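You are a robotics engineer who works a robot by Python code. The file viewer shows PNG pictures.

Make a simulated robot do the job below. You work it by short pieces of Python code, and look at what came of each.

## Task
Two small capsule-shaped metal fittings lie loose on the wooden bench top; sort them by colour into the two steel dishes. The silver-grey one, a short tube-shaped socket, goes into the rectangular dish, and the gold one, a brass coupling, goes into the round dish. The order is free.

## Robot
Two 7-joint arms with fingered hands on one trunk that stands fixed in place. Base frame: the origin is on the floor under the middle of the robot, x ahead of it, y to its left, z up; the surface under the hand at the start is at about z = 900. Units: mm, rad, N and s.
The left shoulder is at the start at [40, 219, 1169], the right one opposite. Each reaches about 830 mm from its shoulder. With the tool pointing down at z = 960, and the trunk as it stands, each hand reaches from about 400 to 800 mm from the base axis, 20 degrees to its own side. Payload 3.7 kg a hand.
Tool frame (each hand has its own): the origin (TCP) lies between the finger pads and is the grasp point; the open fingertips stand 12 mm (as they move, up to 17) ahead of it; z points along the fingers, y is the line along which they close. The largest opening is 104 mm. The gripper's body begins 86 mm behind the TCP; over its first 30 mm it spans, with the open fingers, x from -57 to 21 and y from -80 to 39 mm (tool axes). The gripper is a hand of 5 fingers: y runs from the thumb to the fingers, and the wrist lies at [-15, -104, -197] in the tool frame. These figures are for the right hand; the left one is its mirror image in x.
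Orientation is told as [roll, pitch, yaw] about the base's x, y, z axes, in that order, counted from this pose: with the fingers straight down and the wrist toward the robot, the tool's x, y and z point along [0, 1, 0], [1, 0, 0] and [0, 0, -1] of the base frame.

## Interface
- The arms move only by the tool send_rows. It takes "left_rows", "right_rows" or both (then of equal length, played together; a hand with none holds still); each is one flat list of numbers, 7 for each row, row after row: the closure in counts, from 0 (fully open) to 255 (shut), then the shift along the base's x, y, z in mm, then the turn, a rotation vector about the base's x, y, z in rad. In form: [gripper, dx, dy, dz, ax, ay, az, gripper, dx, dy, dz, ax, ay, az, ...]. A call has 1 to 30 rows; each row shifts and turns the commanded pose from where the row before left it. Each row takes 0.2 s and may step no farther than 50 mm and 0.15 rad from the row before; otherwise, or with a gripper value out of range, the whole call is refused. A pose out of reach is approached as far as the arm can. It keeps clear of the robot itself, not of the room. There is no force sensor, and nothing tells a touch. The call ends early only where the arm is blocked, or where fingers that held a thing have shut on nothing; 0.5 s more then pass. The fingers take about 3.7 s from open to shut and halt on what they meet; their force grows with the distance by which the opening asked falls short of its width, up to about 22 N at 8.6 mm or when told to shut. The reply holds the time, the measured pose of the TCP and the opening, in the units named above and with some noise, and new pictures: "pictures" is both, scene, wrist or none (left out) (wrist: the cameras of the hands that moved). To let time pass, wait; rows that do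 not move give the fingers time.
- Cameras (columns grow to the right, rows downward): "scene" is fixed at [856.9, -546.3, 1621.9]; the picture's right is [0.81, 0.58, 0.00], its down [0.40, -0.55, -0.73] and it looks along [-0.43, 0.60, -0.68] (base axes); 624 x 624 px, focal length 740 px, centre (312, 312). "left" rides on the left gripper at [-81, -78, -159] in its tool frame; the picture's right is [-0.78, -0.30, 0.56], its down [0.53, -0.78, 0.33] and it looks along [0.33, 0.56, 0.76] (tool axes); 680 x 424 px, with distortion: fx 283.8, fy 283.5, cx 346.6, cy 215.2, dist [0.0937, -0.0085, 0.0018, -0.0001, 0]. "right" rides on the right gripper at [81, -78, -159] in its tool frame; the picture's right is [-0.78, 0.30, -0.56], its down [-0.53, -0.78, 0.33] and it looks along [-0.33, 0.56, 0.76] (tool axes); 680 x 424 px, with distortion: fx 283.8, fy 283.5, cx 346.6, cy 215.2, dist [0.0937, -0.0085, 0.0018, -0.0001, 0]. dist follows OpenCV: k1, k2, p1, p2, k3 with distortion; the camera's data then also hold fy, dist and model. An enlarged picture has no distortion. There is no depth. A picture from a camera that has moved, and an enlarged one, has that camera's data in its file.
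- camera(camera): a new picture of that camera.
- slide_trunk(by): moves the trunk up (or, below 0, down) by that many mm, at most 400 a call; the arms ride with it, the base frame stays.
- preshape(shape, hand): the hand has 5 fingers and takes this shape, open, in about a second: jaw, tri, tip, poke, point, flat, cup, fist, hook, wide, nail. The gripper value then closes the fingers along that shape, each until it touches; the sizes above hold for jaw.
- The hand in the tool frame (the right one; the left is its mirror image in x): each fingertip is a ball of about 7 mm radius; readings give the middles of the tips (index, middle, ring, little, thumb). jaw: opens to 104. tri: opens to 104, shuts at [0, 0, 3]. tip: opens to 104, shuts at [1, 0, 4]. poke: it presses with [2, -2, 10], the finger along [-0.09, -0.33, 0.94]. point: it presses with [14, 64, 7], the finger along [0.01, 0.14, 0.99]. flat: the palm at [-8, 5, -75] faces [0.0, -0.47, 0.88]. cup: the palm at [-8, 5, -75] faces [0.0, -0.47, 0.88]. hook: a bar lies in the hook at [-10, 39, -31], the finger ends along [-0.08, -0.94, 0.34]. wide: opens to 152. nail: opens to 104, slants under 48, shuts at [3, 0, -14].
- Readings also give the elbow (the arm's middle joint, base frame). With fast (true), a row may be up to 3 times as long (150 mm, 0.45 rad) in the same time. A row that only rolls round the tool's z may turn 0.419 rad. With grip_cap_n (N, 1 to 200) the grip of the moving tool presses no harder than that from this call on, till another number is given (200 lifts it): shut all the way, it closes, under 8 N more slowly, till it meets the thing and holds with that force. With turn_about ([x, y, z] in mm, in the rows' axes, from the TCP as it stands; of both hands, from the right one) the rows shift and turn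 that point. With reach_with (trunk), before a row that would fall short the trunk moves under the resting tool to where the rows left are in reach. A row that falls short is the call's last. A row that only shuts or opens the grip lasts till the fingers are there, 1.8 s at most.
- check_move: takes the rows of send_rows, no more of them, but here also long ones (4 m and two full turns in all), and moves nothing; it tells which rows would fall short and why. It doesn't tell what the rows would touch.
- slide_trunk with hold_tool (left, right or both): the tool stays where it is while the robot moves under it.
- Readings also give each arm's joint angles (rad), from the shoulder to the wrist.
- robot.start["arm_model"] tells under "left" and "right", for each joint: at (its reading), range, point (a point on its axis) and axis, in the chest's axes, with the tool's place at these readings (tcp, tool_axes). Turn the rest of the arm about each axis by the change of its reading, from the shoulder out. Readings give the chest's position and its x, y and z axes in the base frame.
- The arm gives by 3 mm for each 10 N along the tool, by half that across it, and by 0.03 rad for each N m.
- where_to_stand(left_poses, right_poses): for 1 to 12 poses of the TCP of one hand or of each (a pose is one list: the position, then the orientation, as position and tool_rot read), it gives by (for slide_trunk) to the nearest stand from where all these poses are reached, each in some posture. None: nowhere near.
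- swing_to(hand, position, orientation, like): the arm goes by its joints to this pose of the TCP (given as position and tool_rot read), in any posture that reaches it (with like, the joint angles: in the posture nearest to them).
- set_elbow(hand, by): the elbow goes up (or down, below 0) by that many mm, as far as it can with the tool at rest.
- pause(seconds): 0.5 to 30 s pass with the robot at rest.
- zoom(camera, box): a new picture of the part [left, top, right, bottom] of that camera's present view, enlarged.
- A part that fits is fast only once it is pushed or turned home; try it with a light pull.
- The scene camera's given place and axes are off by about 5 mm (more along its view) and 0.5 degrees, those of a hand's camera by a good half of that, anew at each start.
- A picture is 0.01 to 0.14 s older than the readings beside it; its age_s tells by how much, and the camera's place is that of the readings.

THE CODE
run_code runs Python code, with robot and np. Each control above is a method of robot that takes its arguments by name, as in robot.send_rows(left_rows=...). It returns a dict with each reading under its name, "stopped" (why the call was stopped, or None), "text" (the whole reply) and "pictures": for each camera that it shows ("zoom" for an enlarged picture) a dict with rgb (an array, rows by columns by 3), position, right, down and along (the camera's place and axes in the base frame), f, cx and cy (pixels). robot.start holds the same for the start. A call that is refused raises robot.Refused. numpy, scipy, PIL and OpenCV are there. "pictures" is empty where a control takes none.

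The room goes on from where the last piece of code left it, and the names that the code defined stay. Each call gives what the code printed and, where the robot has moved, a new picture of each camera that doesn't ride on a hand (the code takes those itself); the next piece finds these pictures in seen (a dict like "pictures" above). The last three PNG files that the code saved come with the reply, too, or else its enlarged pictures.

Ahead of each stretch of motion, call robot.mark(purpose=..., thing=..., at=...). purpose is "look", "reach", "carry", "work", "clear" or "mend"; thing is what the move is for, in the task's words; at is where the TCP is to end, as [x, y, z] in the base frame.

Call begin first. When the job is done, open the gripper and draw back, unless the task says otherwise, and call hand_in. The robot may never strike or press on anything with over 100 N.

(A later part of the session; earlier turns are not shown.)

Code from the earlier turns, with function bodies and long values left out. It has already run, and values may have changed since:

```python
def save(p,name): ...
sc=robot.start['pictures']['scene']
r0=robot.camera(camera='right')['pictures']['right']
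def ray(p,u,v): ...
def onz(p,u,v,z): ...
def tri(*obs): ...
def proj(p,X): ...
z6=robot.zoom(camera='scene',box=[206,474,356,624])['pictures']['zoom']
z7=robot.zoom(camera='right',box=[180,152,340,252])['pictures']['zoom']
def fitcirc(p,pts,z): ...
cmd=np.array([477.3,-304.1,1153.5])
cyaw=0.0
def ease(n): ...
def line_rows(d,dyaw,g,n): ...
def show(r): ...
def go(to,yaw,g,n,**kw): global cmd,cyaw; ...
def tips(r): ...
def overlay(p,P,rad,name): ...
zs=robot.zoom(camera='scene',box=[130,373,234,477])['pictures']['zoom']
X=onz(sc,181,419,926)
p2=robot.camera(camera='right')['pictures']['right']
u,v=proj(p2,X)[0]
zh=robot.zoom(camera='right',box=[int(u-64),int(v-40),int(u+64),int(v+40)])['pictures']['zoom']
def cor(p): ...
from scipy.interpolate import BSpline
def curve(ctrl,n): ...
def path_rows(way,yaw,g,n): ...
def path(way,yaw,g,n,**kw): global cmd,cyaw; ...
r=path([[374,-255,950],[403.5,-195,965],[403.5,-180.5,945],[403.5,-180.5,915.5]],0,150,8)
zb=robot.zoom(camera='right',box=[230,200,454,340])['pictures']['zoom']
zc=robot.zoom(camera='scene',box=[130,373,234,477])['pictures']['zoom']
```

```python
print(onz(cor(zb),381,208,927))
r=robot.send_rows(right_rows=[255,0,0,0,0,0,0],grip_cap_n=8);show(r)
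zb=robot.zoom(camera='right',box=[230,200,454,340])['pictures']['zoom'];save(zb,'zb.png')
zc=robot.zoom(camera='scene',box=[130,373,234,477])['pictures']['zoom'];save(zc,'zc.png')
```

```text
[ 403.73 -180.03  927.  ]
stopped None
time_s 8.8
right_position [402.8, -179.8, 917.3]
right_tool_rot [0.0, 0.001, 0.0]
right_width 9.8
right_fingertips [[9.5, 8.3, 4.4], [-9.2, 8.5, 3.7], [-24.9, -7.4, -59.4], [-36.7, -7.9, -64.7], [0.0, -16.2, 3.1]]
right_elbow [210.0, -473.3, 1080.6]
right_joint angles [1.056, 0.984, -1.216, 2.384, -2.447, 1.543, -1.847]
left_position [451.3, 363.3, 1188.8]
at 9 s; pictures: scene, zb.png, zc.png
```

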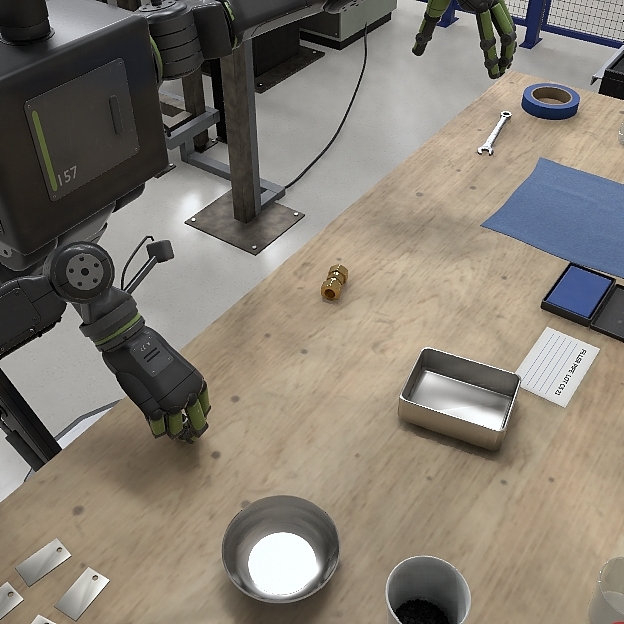

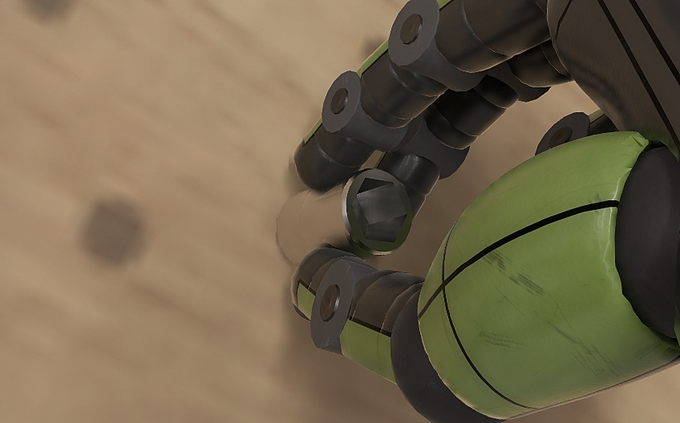

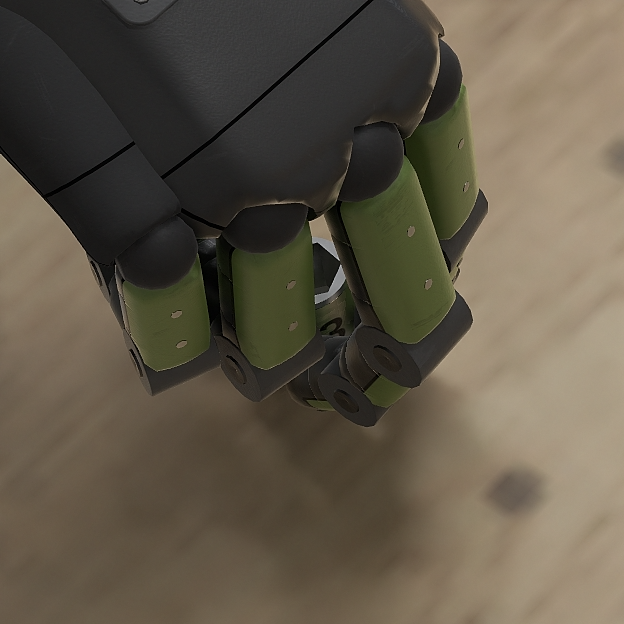

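```python
robot.mark(purpose='carry',thing='silver-grey socket',at=[654,48,920])
rows,P=path_rows([[403.5,-180.5,965],[420,-165,1005],[620,17,1005],[654,48,995],[654,48,975]],0.21,255,15)
print(P, np.linalg.norm(np.diff(P,axis=0),axis=1).max())
r=path([[403.5,-180.5,965],[420,-165,1005],[620,17,1005],[654,48,995],[654,48,975]],0.21,255,15)
zb=robot.zoom(camera='right',box=[170,160,490,360])['pictures']['zoom'];save(zb,'zb.png')
zc=robot.zoom(camera='scene',box=[385,315,535,465])['pictures']['zoom'];save(zc,'zc.png')
```

```text
[[ 403.5  -180.5   915.5 ]
 [ 403.7  -180.31  927.77]
 [ 405.11 -179.    945.54]
 [ 410.85 -173.69  967.14]
 [ 426.04 -159.74  985.17]
 [ 448.18 -139.48  994.72]
 [ 473.36 -116.51  999.67]
 [ 500.05  -92.18 1002.37]
 [ 527.25  -67.41 1003.64]
 [ 554.04  -43.03 1003.86]
 [ 579.51  -19.84 1003.26]
 [ 602.84    1.41 1001.99]
 [ 623.29   20.03  999.76]
 [ 640.05   35.29  995.41]
 [ 651.27   45.52  986.46]
 [ 654.     48.    975.  ]] 36.81753948585309
stopped None
time_s 12.3
right_position [655.5, 48.3, 977.5]
right_tool_rot [0.001, 0.005, 0.208]
right_width 8.1
right_fingertips [[9.5, 9.7, 5.4], [-9.1, 7.5, 3.7], [-24.5, -4.9, -65.3], [-37.6, -6.1, -69.9], [0.0, -16.2, 3.1]]
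right_elbow [356.2, -202.2, 1135.4]
right_joint angles [1.447, 0.003, -1.267, 0.929, -2.262, 1.232, -2.429]
left_position [451.4, 363.2, 1188.8]
at 12 s; pictures: scene, zb.png, zc.png
```

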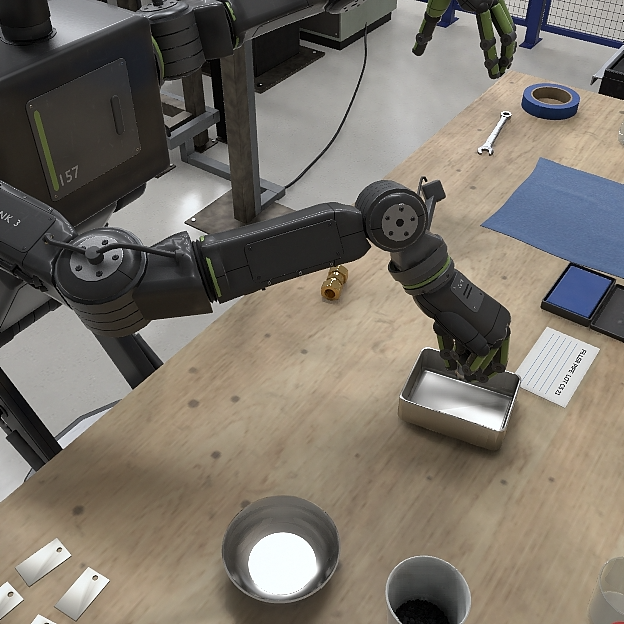

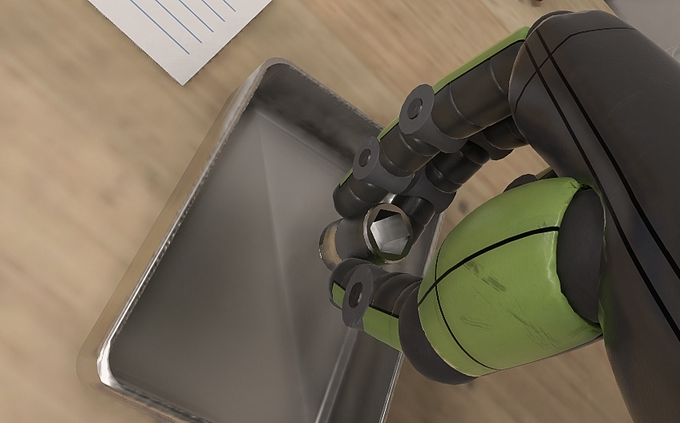

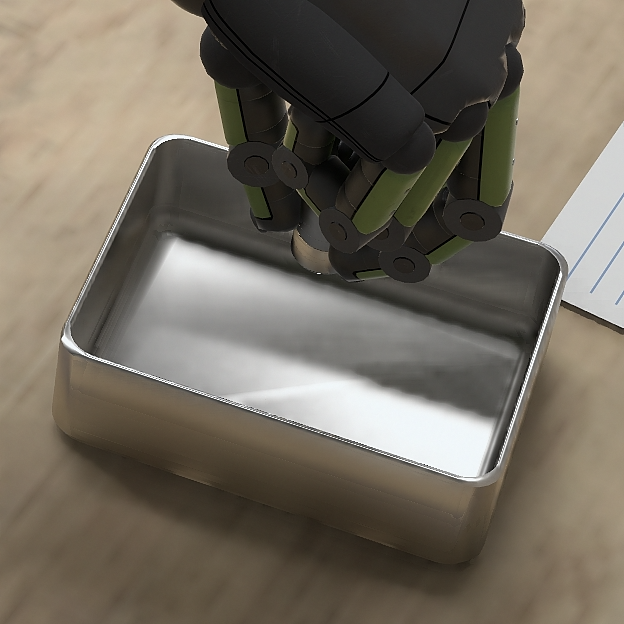

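```python
for z in (1000,1010,1020): print(onz(zc,345,250,z))
r=go([653,51,918],0.21,255,6)
zb=robot.zoom(camera='right',box=[230,200,454,340])['pictures']['zoom'];save(zb,'zb.png')
zc=robot.zoom(camera='scene',box=[385,315,535,465])['pictures']['zoom'];save(zc,'zc.png')
```

```text
[ 670.15   18.36 1000.  ]
[ 673.15    9.28 1010.  ]
[ 676.15    0.2  1020.  ]
stopped None
time_s 14.1
right_position [653.1, 52.1, 921.3]
right_tool_rot [0.001, 0.004, 0.208]
right_width 7.9
right_fingertips [[9.2, 8.2, 4.6], [-7.9, 8.7, 4.0], [-24.5, -4.9, -65.3], [-37.6, -6.1, -69.9], [0.0, -16.2, 3.1]]
right_elbow [351.1, -200.5, 1103.9]
right_joint angles [1.342, -0.002, -1.285, 0.925, -2.347, 1.154, -2.398]
left_position [450.9, 364.2, 1189.4]
at 14 s; pictures: scene, zb.png, zc.png
```

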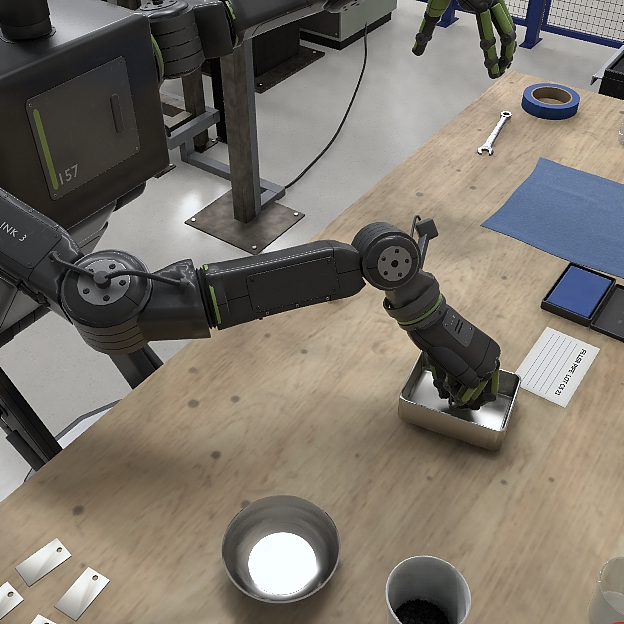

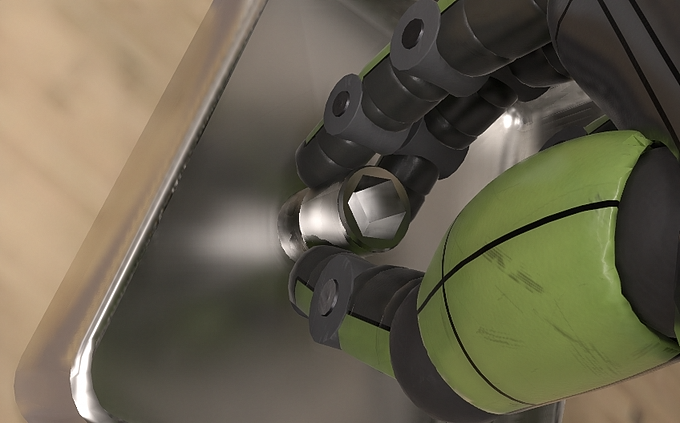

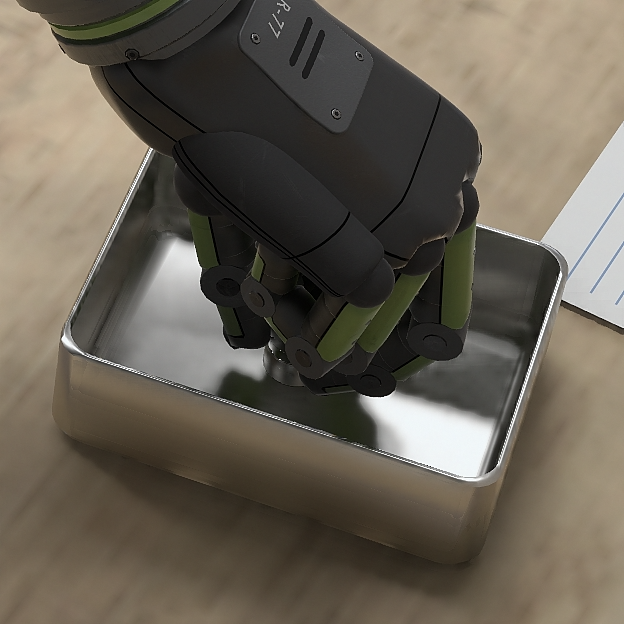

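```python
robot.mark(purpose='clear',thing='silver-grey socket',at=[653,51,920])
r=robot.send_rows(right_rows=[160,0,0,0,0,0,0]);show(r)
zb=robot.zoom(camera='right',box=[230,200,454,340])['pictures']['zoom'];save(zb,'zb.png')
z1b=robot.zoom(camera='scene',box=[283,230,387,334])['pictures']['zoom']; save(z1b,'z1.png')
```

```text
stopped None
time_s 16.2
right_position [652.5, 52.6, 920.6]
right_tool_rot [0.001, 0.005, 0.208]
right_width 39.2
right_fingertips [[8.8, 26.9, 4.1], [-7.7, 26.0, 3.5], [-25.3, -7.7, -55.0], [-36.9, -7.8, -61.9], [0.0, -26.6, 2.7]]
right_elbow [348.3, -199.3, 1101.2]
right_joint angles [1.34, 0.0, -1.285, 0.927, -2.346, 1.154, -2.398]
left_position [451.2, 364.2, 1189.2]
at 16 s; pictures: scene, zb.png, z1.png
```

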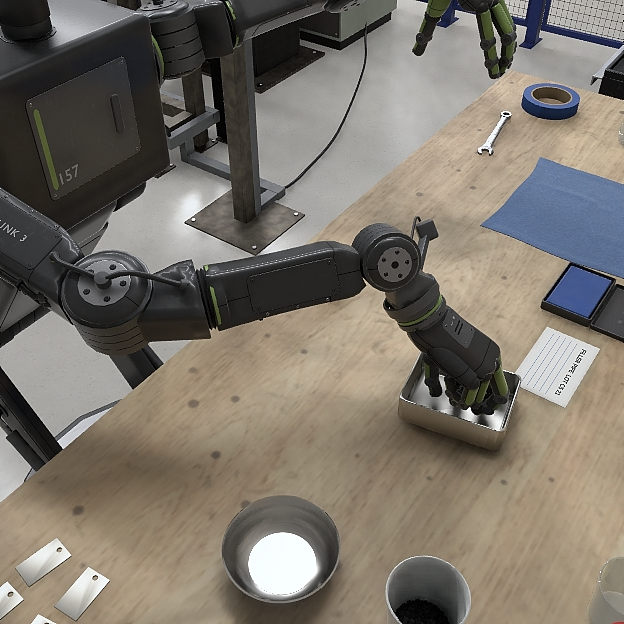

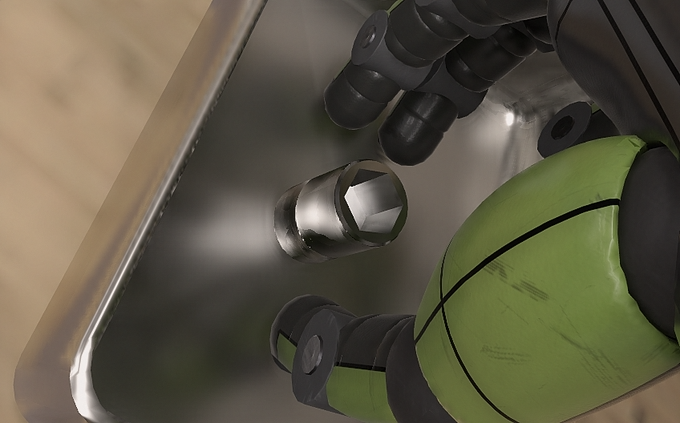

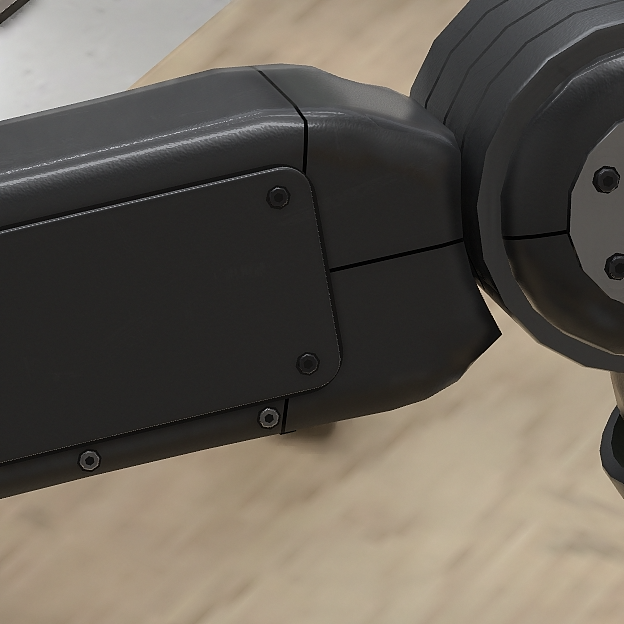

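```python
way=[[653,51,975],[648,53,1010],[430,137,1005],[400,149,990],[400,149,968]]
G=[160]*5+[122]*10
rows,P=path_rows(way,0.32,G,15);print(P)
c=robot.check_move(right_rows=rows+[122,0,0,-53,0,0,0]);print(c['text'])
if c['text'].startswith('every'):
    robot.mark(purpose='reach',thing='gold brass coupling',at=[400,149,917])
    r=path(way,0.32,G,15)
    zb=robot.zoom(camera='right',box=[210,210,434,350])['pictures']['zoom'];save(zb,'zb.png')
    z1b=robot.zoom(camera='scene',box=[283,230,387,334])['pictures']['zoom']; save(z1b,'z1.png')
```

```text
[[ 653.     51.    918.  ]
 [ 652.96   51.02  928.67]
 [ 652.61   51.15  944.21]
 [ 650.76   51.87  964.19]
 [ 641.98   55.28  986.05]
 [ 619.71   63.88  998.77]
 [ 592.16   74.51 1003.54]
 [ 562.85   85.81 1005.51]
 [ 532.99   97.33 1005.92]
 [ 503.63  108.67 1005.21]
 [ 475.75  119.45 1003.6 ]
 [ 450.26  129.33 1001.1 ]
 [ 428.09  137.96  997.19]
 [ 410.66  144.79  990.14]
 [ 401.52  148.39  978.49]
 [ 400.    149.    968.  ]]
every row is in reach
right fingertips at the last pose, as now bent (base frame): [[422.0, 167.0, 913.0], [427.0, 151.0, 913.0], [401.0, 124.0, 972.0], [404.0, 112.0, 979.0], [374.0, 142.0, 914.0]]
stopped None
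time_s 19.7
right_position [399.0, 150.6, 970.9]
right_tool_rot [0.003, -0.003, 0.32]
right_width 52.6
right_fingertips [[9.7, 34.1, 4.7], [-8.0, 34.1, 4.4], [-25.3, -7.7, -55.0], [-36.9, -7.8, -61.9], [0.2, -34.9, 2.8]]
right_elbow [357.9, -188.6, 1155.6]
right_joint angles [1.524, -0.035, -1.529, 1.791, -2.255, 1.569, -1.653]
left_position [451.1, 364.2, 1189.5]
at 20 s; pictures: scene, zb.png, z1.png
```

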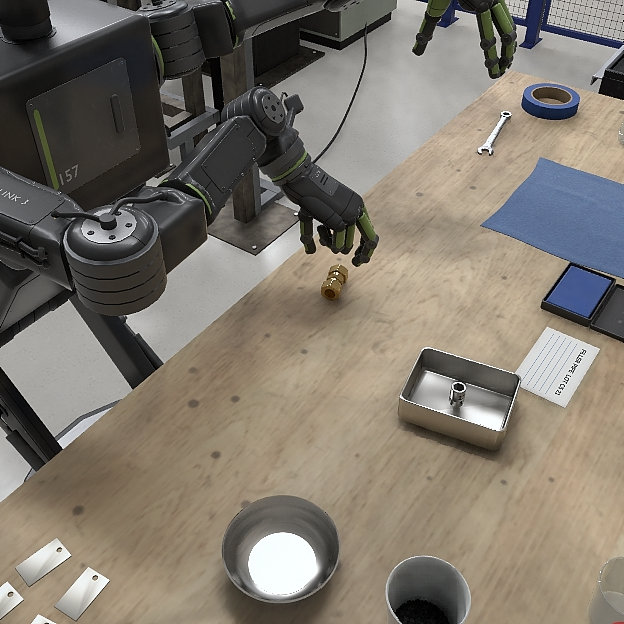

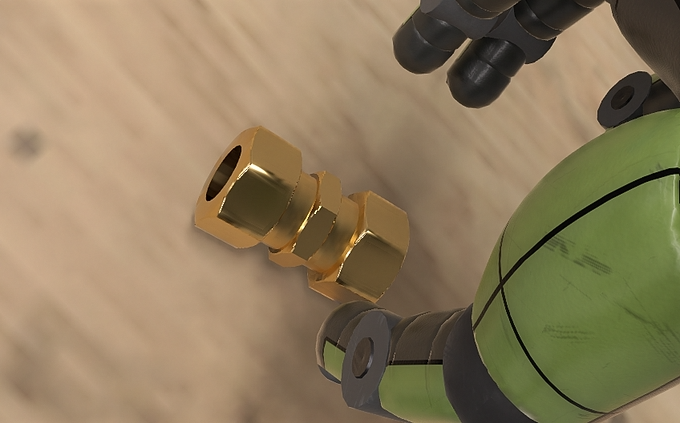

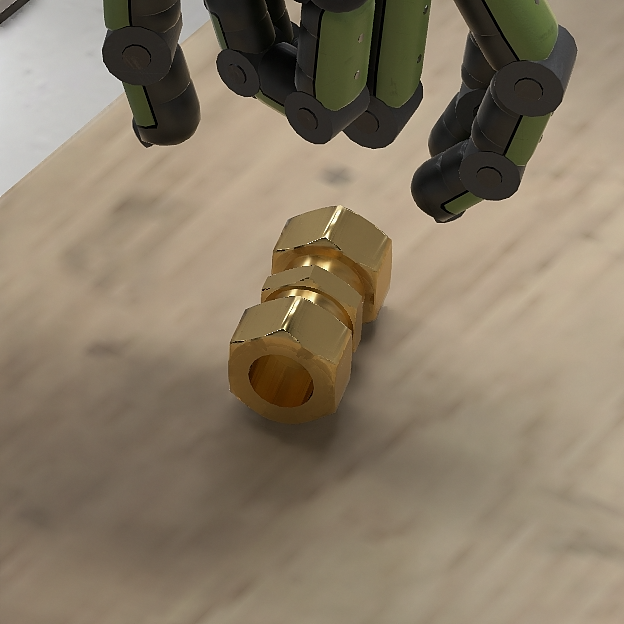

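```python
zb_=cor(zb)
for a,b in [((340,206),(250,166)),((327,238),(293,187)),((312,271),(328,209)),((298,297),(366,230)),((285,331),(402,250))]:
    print(tri((z1b,*a),(zb_,*b)),onz(zb_,*b,929))
overlay(zb_,tips(r)[[0,1,4]],7,'zb.png');overlay(z1b,tips(r)[[0,1,4]],7,'z1.png')
```

```text
(array([393.41, 173.42, 928.86]), [1.1, 1.1]) [394.2  174.11 929.  ]
(array([397.93, 161.52, 928.81]), [1.3, 1.3]) [398.92 162.39 929.  ]
(array([401.42, 150.3 , 927.61]), [1.5, 1.5]) [401.97 151.63 929.  ]
(array([404.9 , 139.06, 928.71]), [1.5, 1.5]) [405.96 140.05 929.  ]
(array([409.13, 127.42, 928.09]), [1.5, 1.5]) [409.86 128.66 929.  ]
at 20 s; pictures: zb.png, z1.png
```

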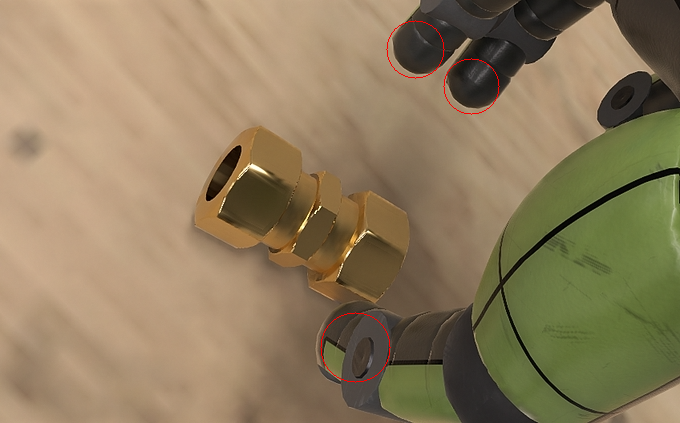

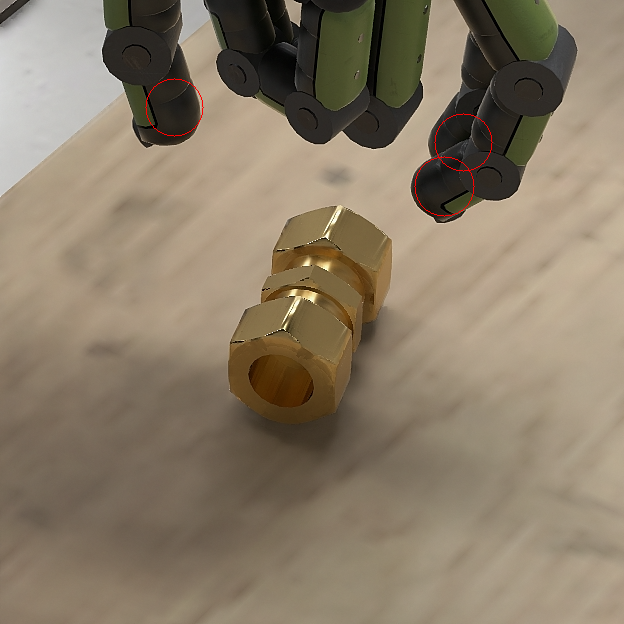

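```python
robot.mark(purpose='reach',thing='gold brass coupling',at=[402,150.5,916])
r=go([402.3,149.3,913.5],0.325,135,5)
zb=robot.zoom(camera='right',box=[230,200,454,340])['pictures']['zoom'];save(zb,'zb.png')
z1b=robot.zoom(camera='scene',box=[283,230,387,334])['pictures']['zoom']; save(z1b,'z1.png')
```

```text
stopped None
time_s 21.1
right_position [401.2, 148.9, 916.6]
right_tool_rot [-0.002, 0.001, 0.326]
right_width 49.3
right_fingertips [[9.2, 32.1, 4.6], [-8.5, 31.3, 3.5], [-25.3, -7.7, -55.0], [-36.9, -7.8, -61.9], [0.1, -31.3, 3.2]]
right_elbow [356.0, -190.5, 1129.2]
right_joint angles [1.443, -0.03, -1.637, 1.768, -2.353, 1.485, -1.625]
left_position [451.2, 364.1, 1189.2]
at 21 s; pictures: scene, zb.png, z1.png
```

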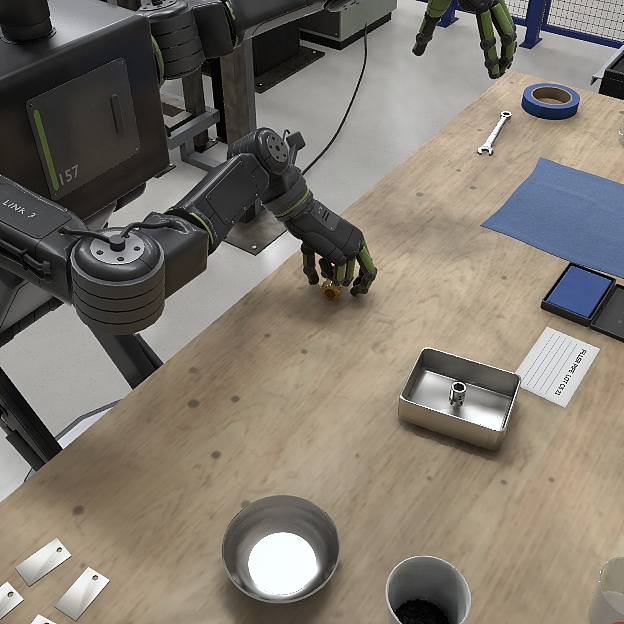

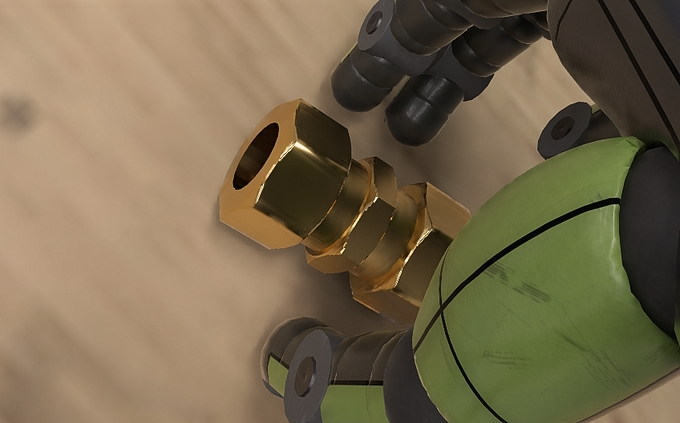

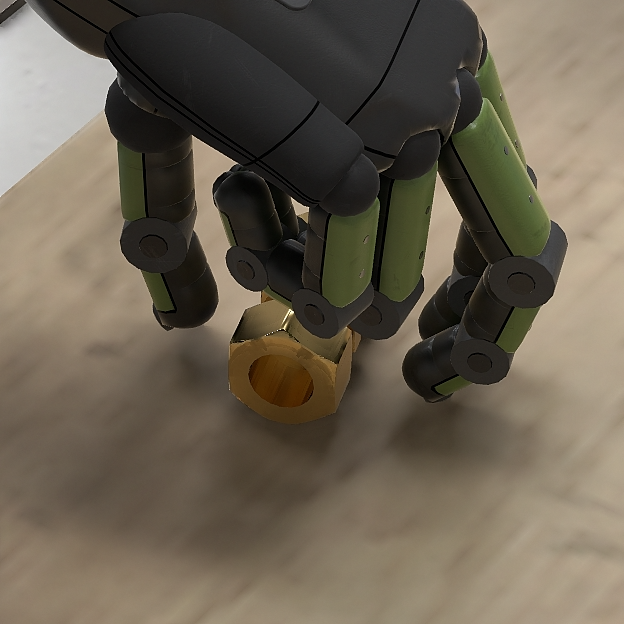

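```python
r=robot.send_rows(right_rows=[255,0,0,0,0,0,0],grip_cap_n=11);show(r)
zb=robot.zoom(camera='right',box=[230,200,454,340])['pictures']['zoom'];save(zb,'zb.png')
z1b=robot.zoom(camera='scene',box=[283,230,387,334])['pictures']['zoom']; save(z1b,'z1.png')
```

```text
stopped None
time_s 23.0
right_position [401.2, 149.3, 916.1]
right_tool_rot [-0.001, 0.004, 0.33]
right_width 22.0
right_fingertips [[8.0, 17.5, 3.7], [-9.2, 16.8, 3.4], [-25.4, -8.5, -60.1], [-36.0, -8.3, -66.8], [-0.2, -18.5, 3.0]]
right_elbow [356.0, -190.5, 1129.2]
right_joint angles [1.443, -0.03, -1.637, 1.765, -2.353, 1.484, -1.625]
left_position [451.2, 364.2, 1189.2]
at 23 s; pictures: scene, zb.png, z1.png
```

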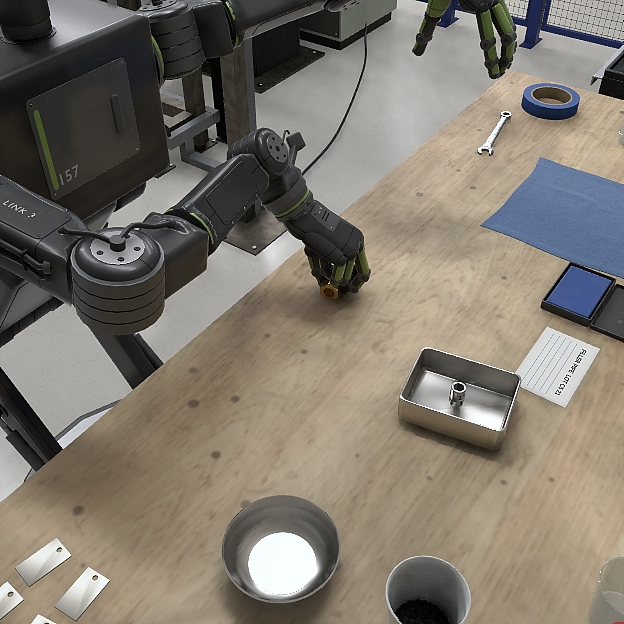

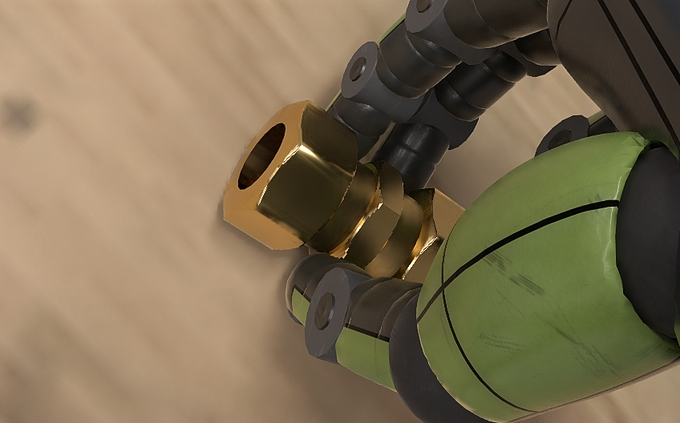

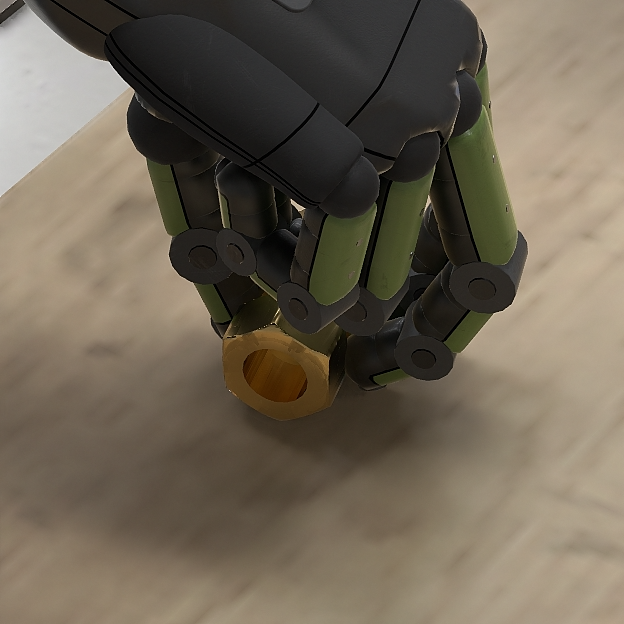

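```python
X,e=tri((sc,428,597),(r0,303,111));print(X,e, fitcirc(sc,[(386,592),(425,556),(470,598),(397,567)],X[2]))
way=[[402.3,149.3,965],[410,134,1000],[582,-215,1000],[600,-250,992],[600,-250,972]]
rows,P=path_rows(way,0.0,255,18);print(np.linalg.norm(np.diff(P,axis=0),axis=1).max())
print(robot.check_move(right_rows=rows+[255,0,0,-55,0,0,0])['text'])
```

```text
[ 758.43 -232.32  984.96] [1.4, 1.4] (array([ 757.79, -228.94,   37.39]), np.float64(0.44966366574347916))
38.491605943634525
every row is in reach
right fingertips at the last pose, as now bent (base frame): [[616.0, -241.0, 915.0], [616.0, -258.0, 916.0], [591.0, -274.0, 979.0], [591.0, -285.0, 986.0], [581.0, -249.0, 916.0]]
at 23 s; pictures: scene
```

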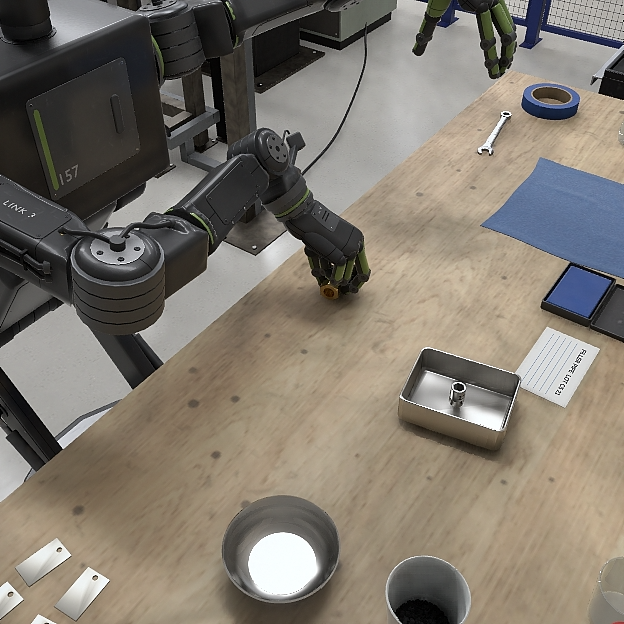

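```python
robot.mark(purpose='carry',thing='gold brass coupling',at=[600,-250,919])
r=path(way,0.0,255,18)
zb=robot.zoom(camera='right',box=[150,170,470,370])['pictures']['zoom'];save(zb,'zb.png')
zc=robot.zoom(camera='scene',box=[196,440,366,610])['pictures']['zoom'];save(zc,'zc.png')
```

```text
stopped None
time_s 27.1
right_position [600.3, -248.6, 977.2]
right_tool_rot [0.0, 0.004, -0.002]
right_width 21.8
right_fingertips [[9.2, 16.6, 3.6], [-9.2, 16.8, 3.4], [-25.5, -5.1, -64.7], [-36.8, -6.0, -69.3], [-0.2, -18.5, 3.0]]
right_elbow [263.0, -443.2, 1152.9]
right_joint angles [1.491, 0.85, -1.431, 1.59, -2.072, 1.18, -2.334]
left_position [451.5, 364.1, 1188.9]
at 27 s; pictures: scene, zb.png, zc.png
```

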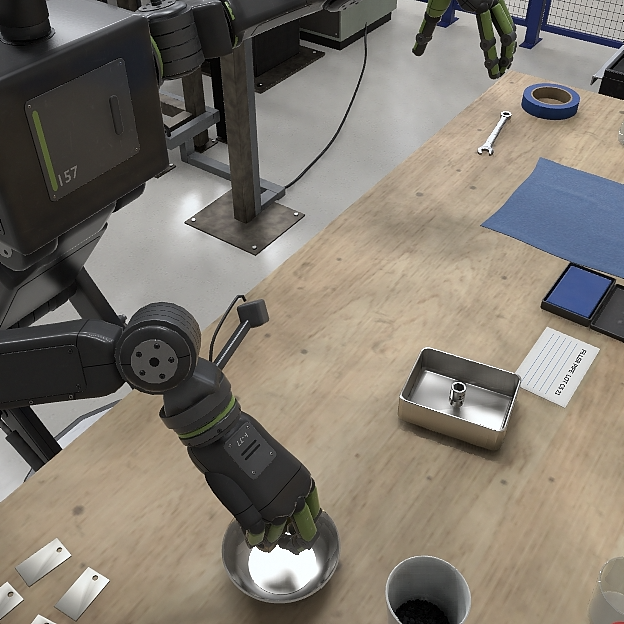

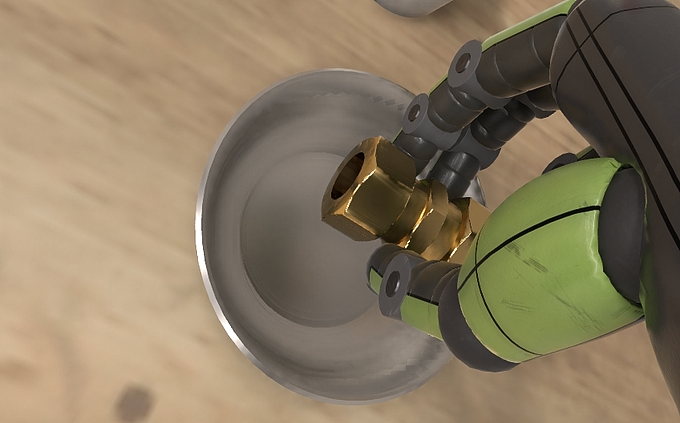

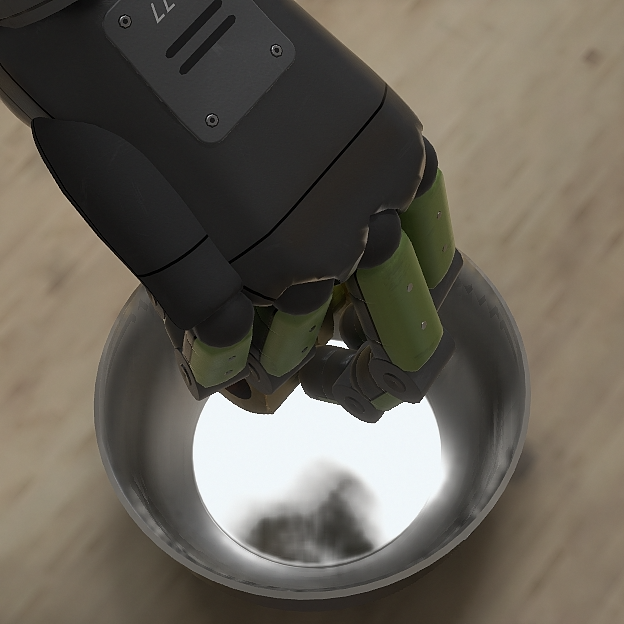

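```python
zb_=cor(zb)
for z in (901,904,907,910): print(z,fitcirc(zb_,[(320,152),(262,180),(240,235),(260,297),(320,327)],z),fitcirc(cor(z7),[(295,151),(207,237),(312,334),(402,248)],z)[0],fitcirc(z6,[(320,243),(177,372),(317,501),(458,372)],z)[0])
for z in (938,941,944): print(z,fitcirc(zb_,[(330,68),(240,110),(195,225),(235,346),(345,405)],z))
```

```text
901 (array([ 608.45, -251.52,   35.66]), np.float64(0.6108206103057015)) [ 610.37 -251.11   35.66] [ 603.   -245.16   35.3 ]
904 (array([ 607.35, -250.4 ,   35.2 ]), np.float64(0.6029803724986493)) [ 608.84 -250.88   35.4 ] [ 604.06 -246.41   35.15]
907 (array([ 606.26, -249.28,   34.74]), np.float64(0.5951401353856838)) [ 607.31 -250.64   35.14] [ 605.11 -247.66   35.  ]
910 (array([ 605.17, -248.16,   34.28]), np.float64(0.5872998981200155)) [ 605.78 -250.41   34.88] [ 606.17 -248.92   34.85]
938 (array([ 606.63, -249.43,   60.21]), np.float64(0.3512338802505326))
941 (array([ 605.35, -248.13,   59.29]), np.float64(0.3458776717097507))
944 (array([ 604.08, -246.84,   58.37]), np.float64(0.34052146377977976))
at 27 s; pictures: none, as the robot has not moved
```

```python
r=go([600.5,-250.5,916.5],0.0,255,7)
zb=robot.zoom(camera='right',box=[170,130,490,330])['pictures']['zoom'];save(zb,'zb.png')
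zc=robot.zoom(camera='scene',box=[196,440,366,610])['pictures']['zoom'];save(zc,'zc.png')
```

```text
stopped None
time_s 29.0
right_position [600.9, -248.4, 920.2]
right_tool_rot [0.0, 0.003, -0.002]
right_width 20.9
right_fingertips [[9.2, 16.6, 3.6], [-9.0, 16.9, 4.2], [-24.7, -4.7, -66.0], [-37.0, -5.6, -71.1], [-1.6, -17.1, 1.8]]
right_elbow [262.2, -443.6, 1131.2]
right_joint angles [1.389, 0.846, -1.466, 1.574, -2.161, 1.075, -2.288]
left_position [451.0, 364.5, 1189.0]
at 29 s; pictures: scene, zb.png, zc.png
```

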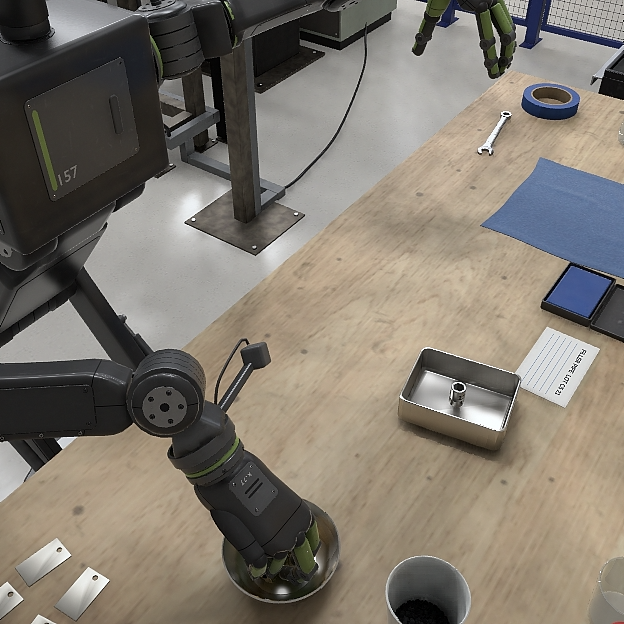

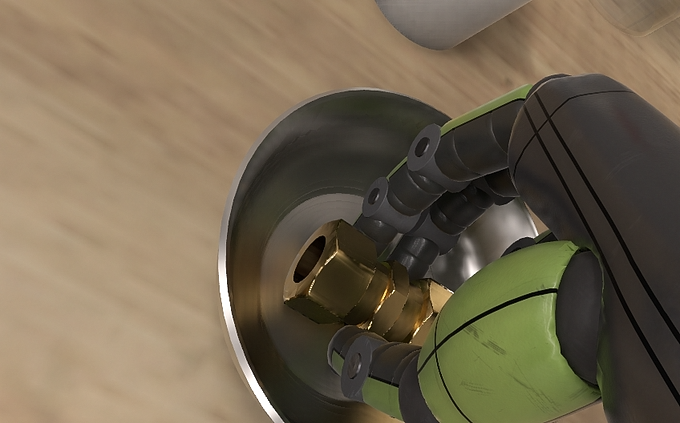

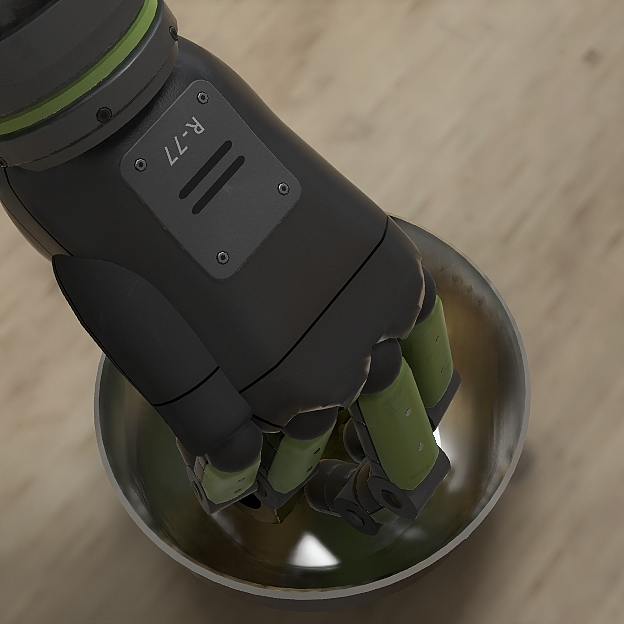

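```python
robot.mark(purpose='clear',thing='gold brass coupling',at=[500,-300,1100])
r=robot.send_rows(right_rows=[160,0,0,0,0,0,0]);show(r)
zb=robot.zoom(camera='right',box=[170,150,490,350])['pictures']['zoom'];save(zb,'zb.png')
```

```text
stopped None
time_s 30.3
right_position [600.5, -249.7, 917.8]
right_tool_rot [0.0, 0.004, -0.002]
right_width 42.8
right_fingertips [[8.6, 30.3, 4.6], [-9.2, 28.4, 4.0], [-24.9, -6.3, -57.1], [-36.3, -7.7, -62.9], [-0.3, -25.7, 3.2]]
right_elbow [262.2, -443.6, 1131.2]
right_joint angles [1.388, 0.845, -1.466, 1.571, -2.161, 1.075, -2.29]
left_position [451.3, 364.3, 1188.9]
at 30 s; pictures: scene, zb.png
```

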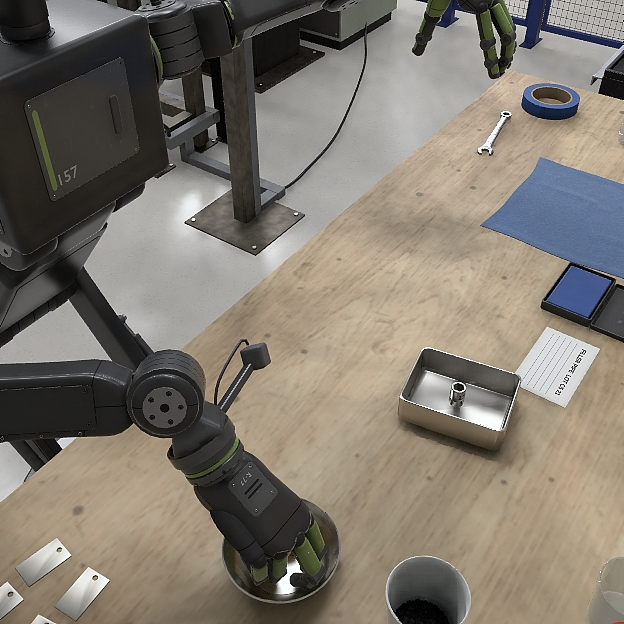

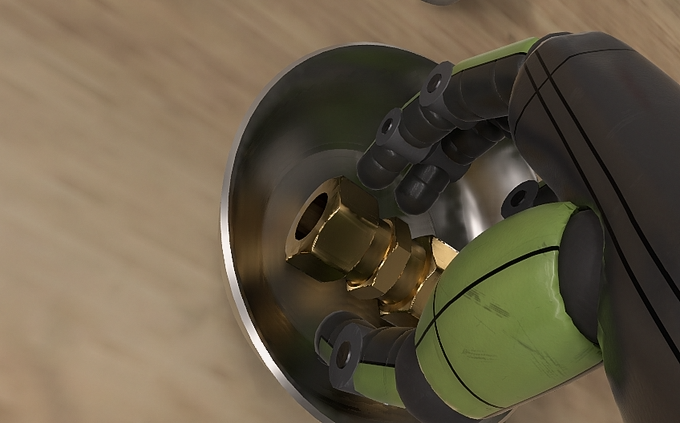

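```python
r=path([[600.5,-250.5,975],[598,-252,1030],[500,-300,1100]],0.0,[160]*4+[0]*6,10)
zc=robot.zoom(camera='scene',box=[206,474,356,624])['pictures']['zoom'];save(zc,'zc.png')
zd=robot.zoom(camera='scene',box=[385,325,535,475])['pictures']['zoom'];save(zd,'zd.png')
```

```text
stopped stopped in row 1 (right hand): the held thing left the tool; the commanded pose is now the measured one
time_s 30.9
right_position [599.7, -248.9, 926.8]
right_tool_rot [0.0, 0.004, -0.002]
right_width 37.3
right_fingertips [[8.5, 26.1, 4.0], [-9.4, 27.0, 3.8], [-24.9, -7.4, -56.5], [-36.3, -7.7, -62.9], [-0.4, -27.7, 3.0]]
right_elbow [262.5, -443.9, 1135.1]
right_joint angles [1.401, 0.848, -1.461, 1.58, -2.15, 1.091, -2.292]
left_position [451.4, 364.2, 1188.9]
at 31 s; pictures: scene, zc.png, zd.png
```

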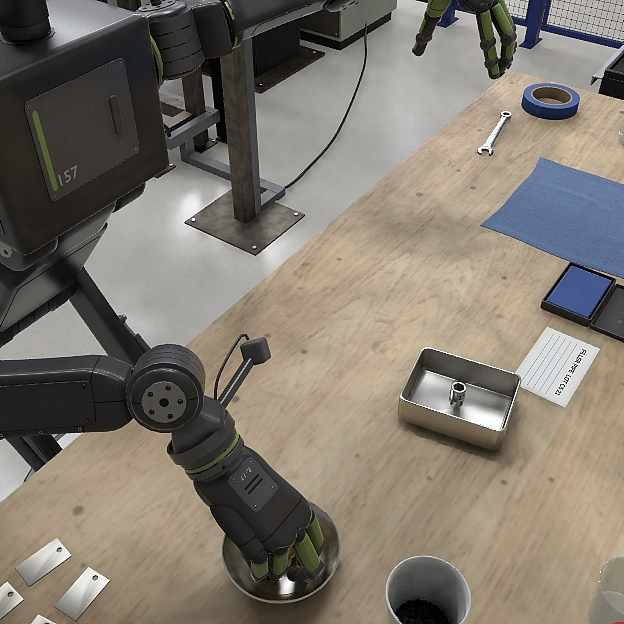

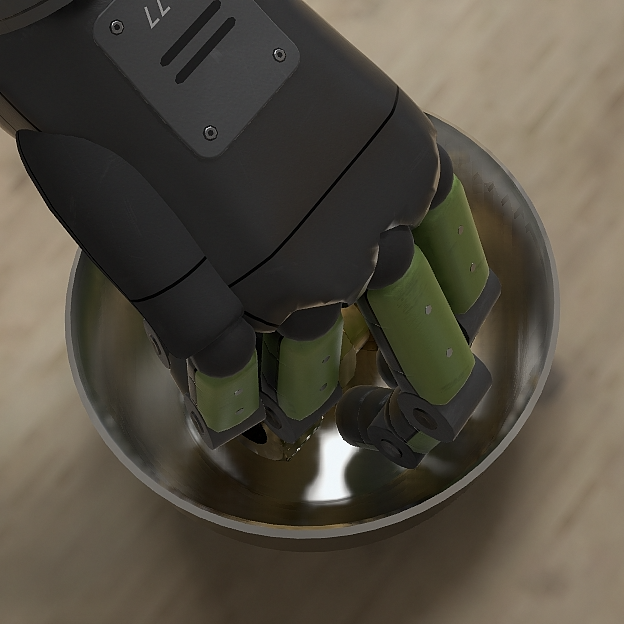

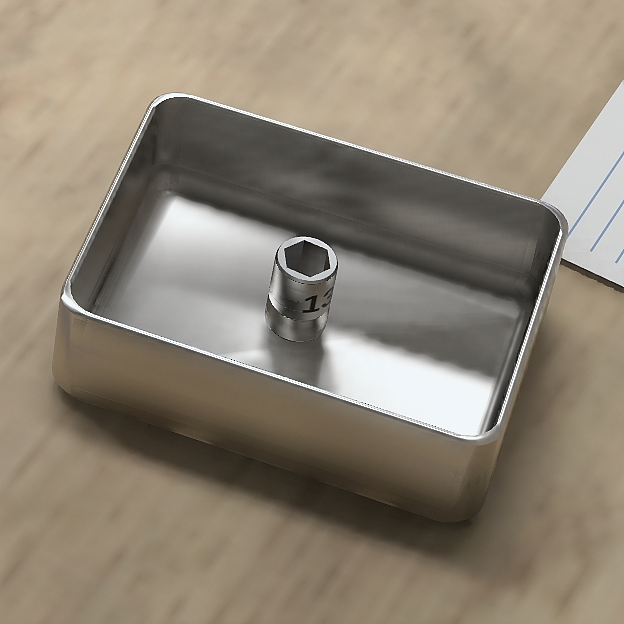

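```python
cmd=np.array(r['right_position'],float)
r=path([[cmd[0],cmd[1],980],[597,-251,1030],[500,-300,1100]],0.0,[160]*3+[0]*6,9)
zc=robot.zoom(camera='scene',box=[206,474,356,624])['pictures']['zoom'];save(zc,'zc.png')
zd=robot.zoom(camera='scene',box=[385,325,535,475])['pictures']['zoom'];save(zd,'zd.png')
```

```text
stopped None
time_s 33.8
right_position [499.2, -299.4, 1098.2]
right_tool_rot [0.0, 0.004, -0.002]
right_width 97.7
right_fingertips [[8.8, 58.9, 2.5], [-8.9, 58.4, 3.6], [-25.2, -7.1, -54.8], [-36.1, -9.0, -61.3], [-0.2, -59.0, 1.2]]
right_elbow [193.2, -497.3, 1189.0]
right_joint angles [1.684, 1.131, -1.281, 1.895, -1.841, 1.457, -2.391]
left_position [451.3, 363.7, 1189.1]
at 35 s; pictures: scene, zc.png, zd.png
```

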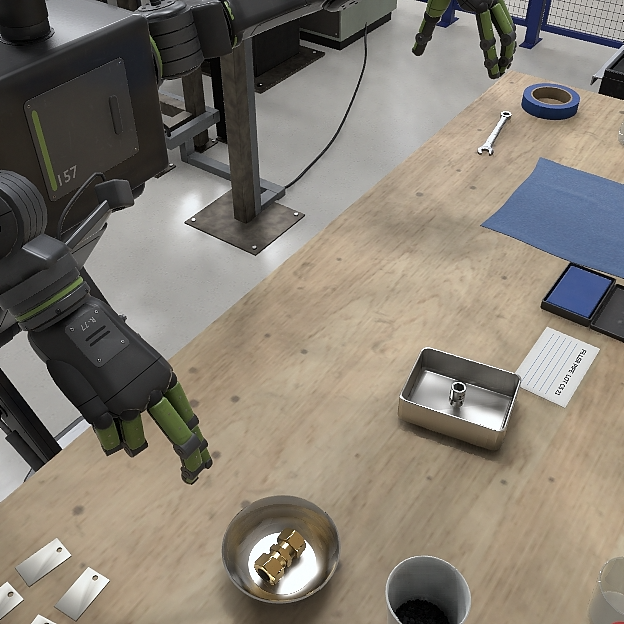

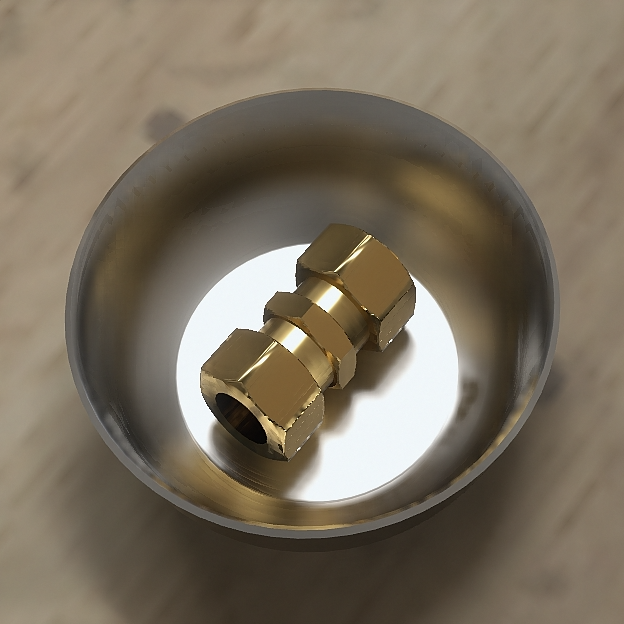

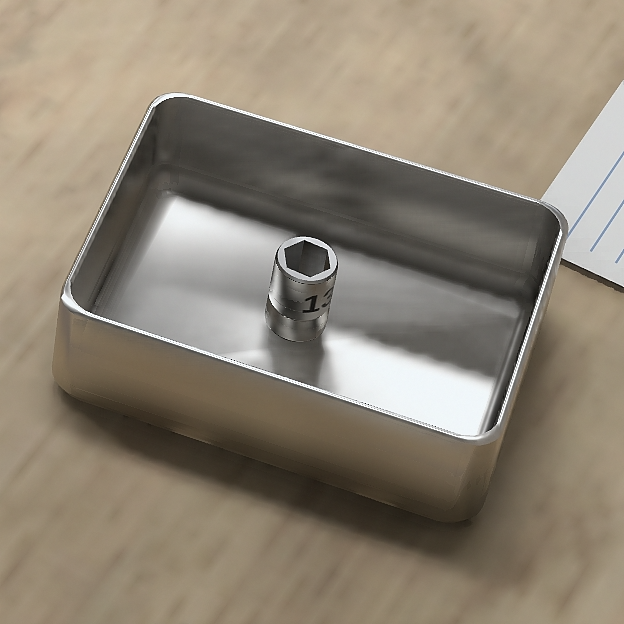

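Request:
hand_in()

```text
Handed in.
```

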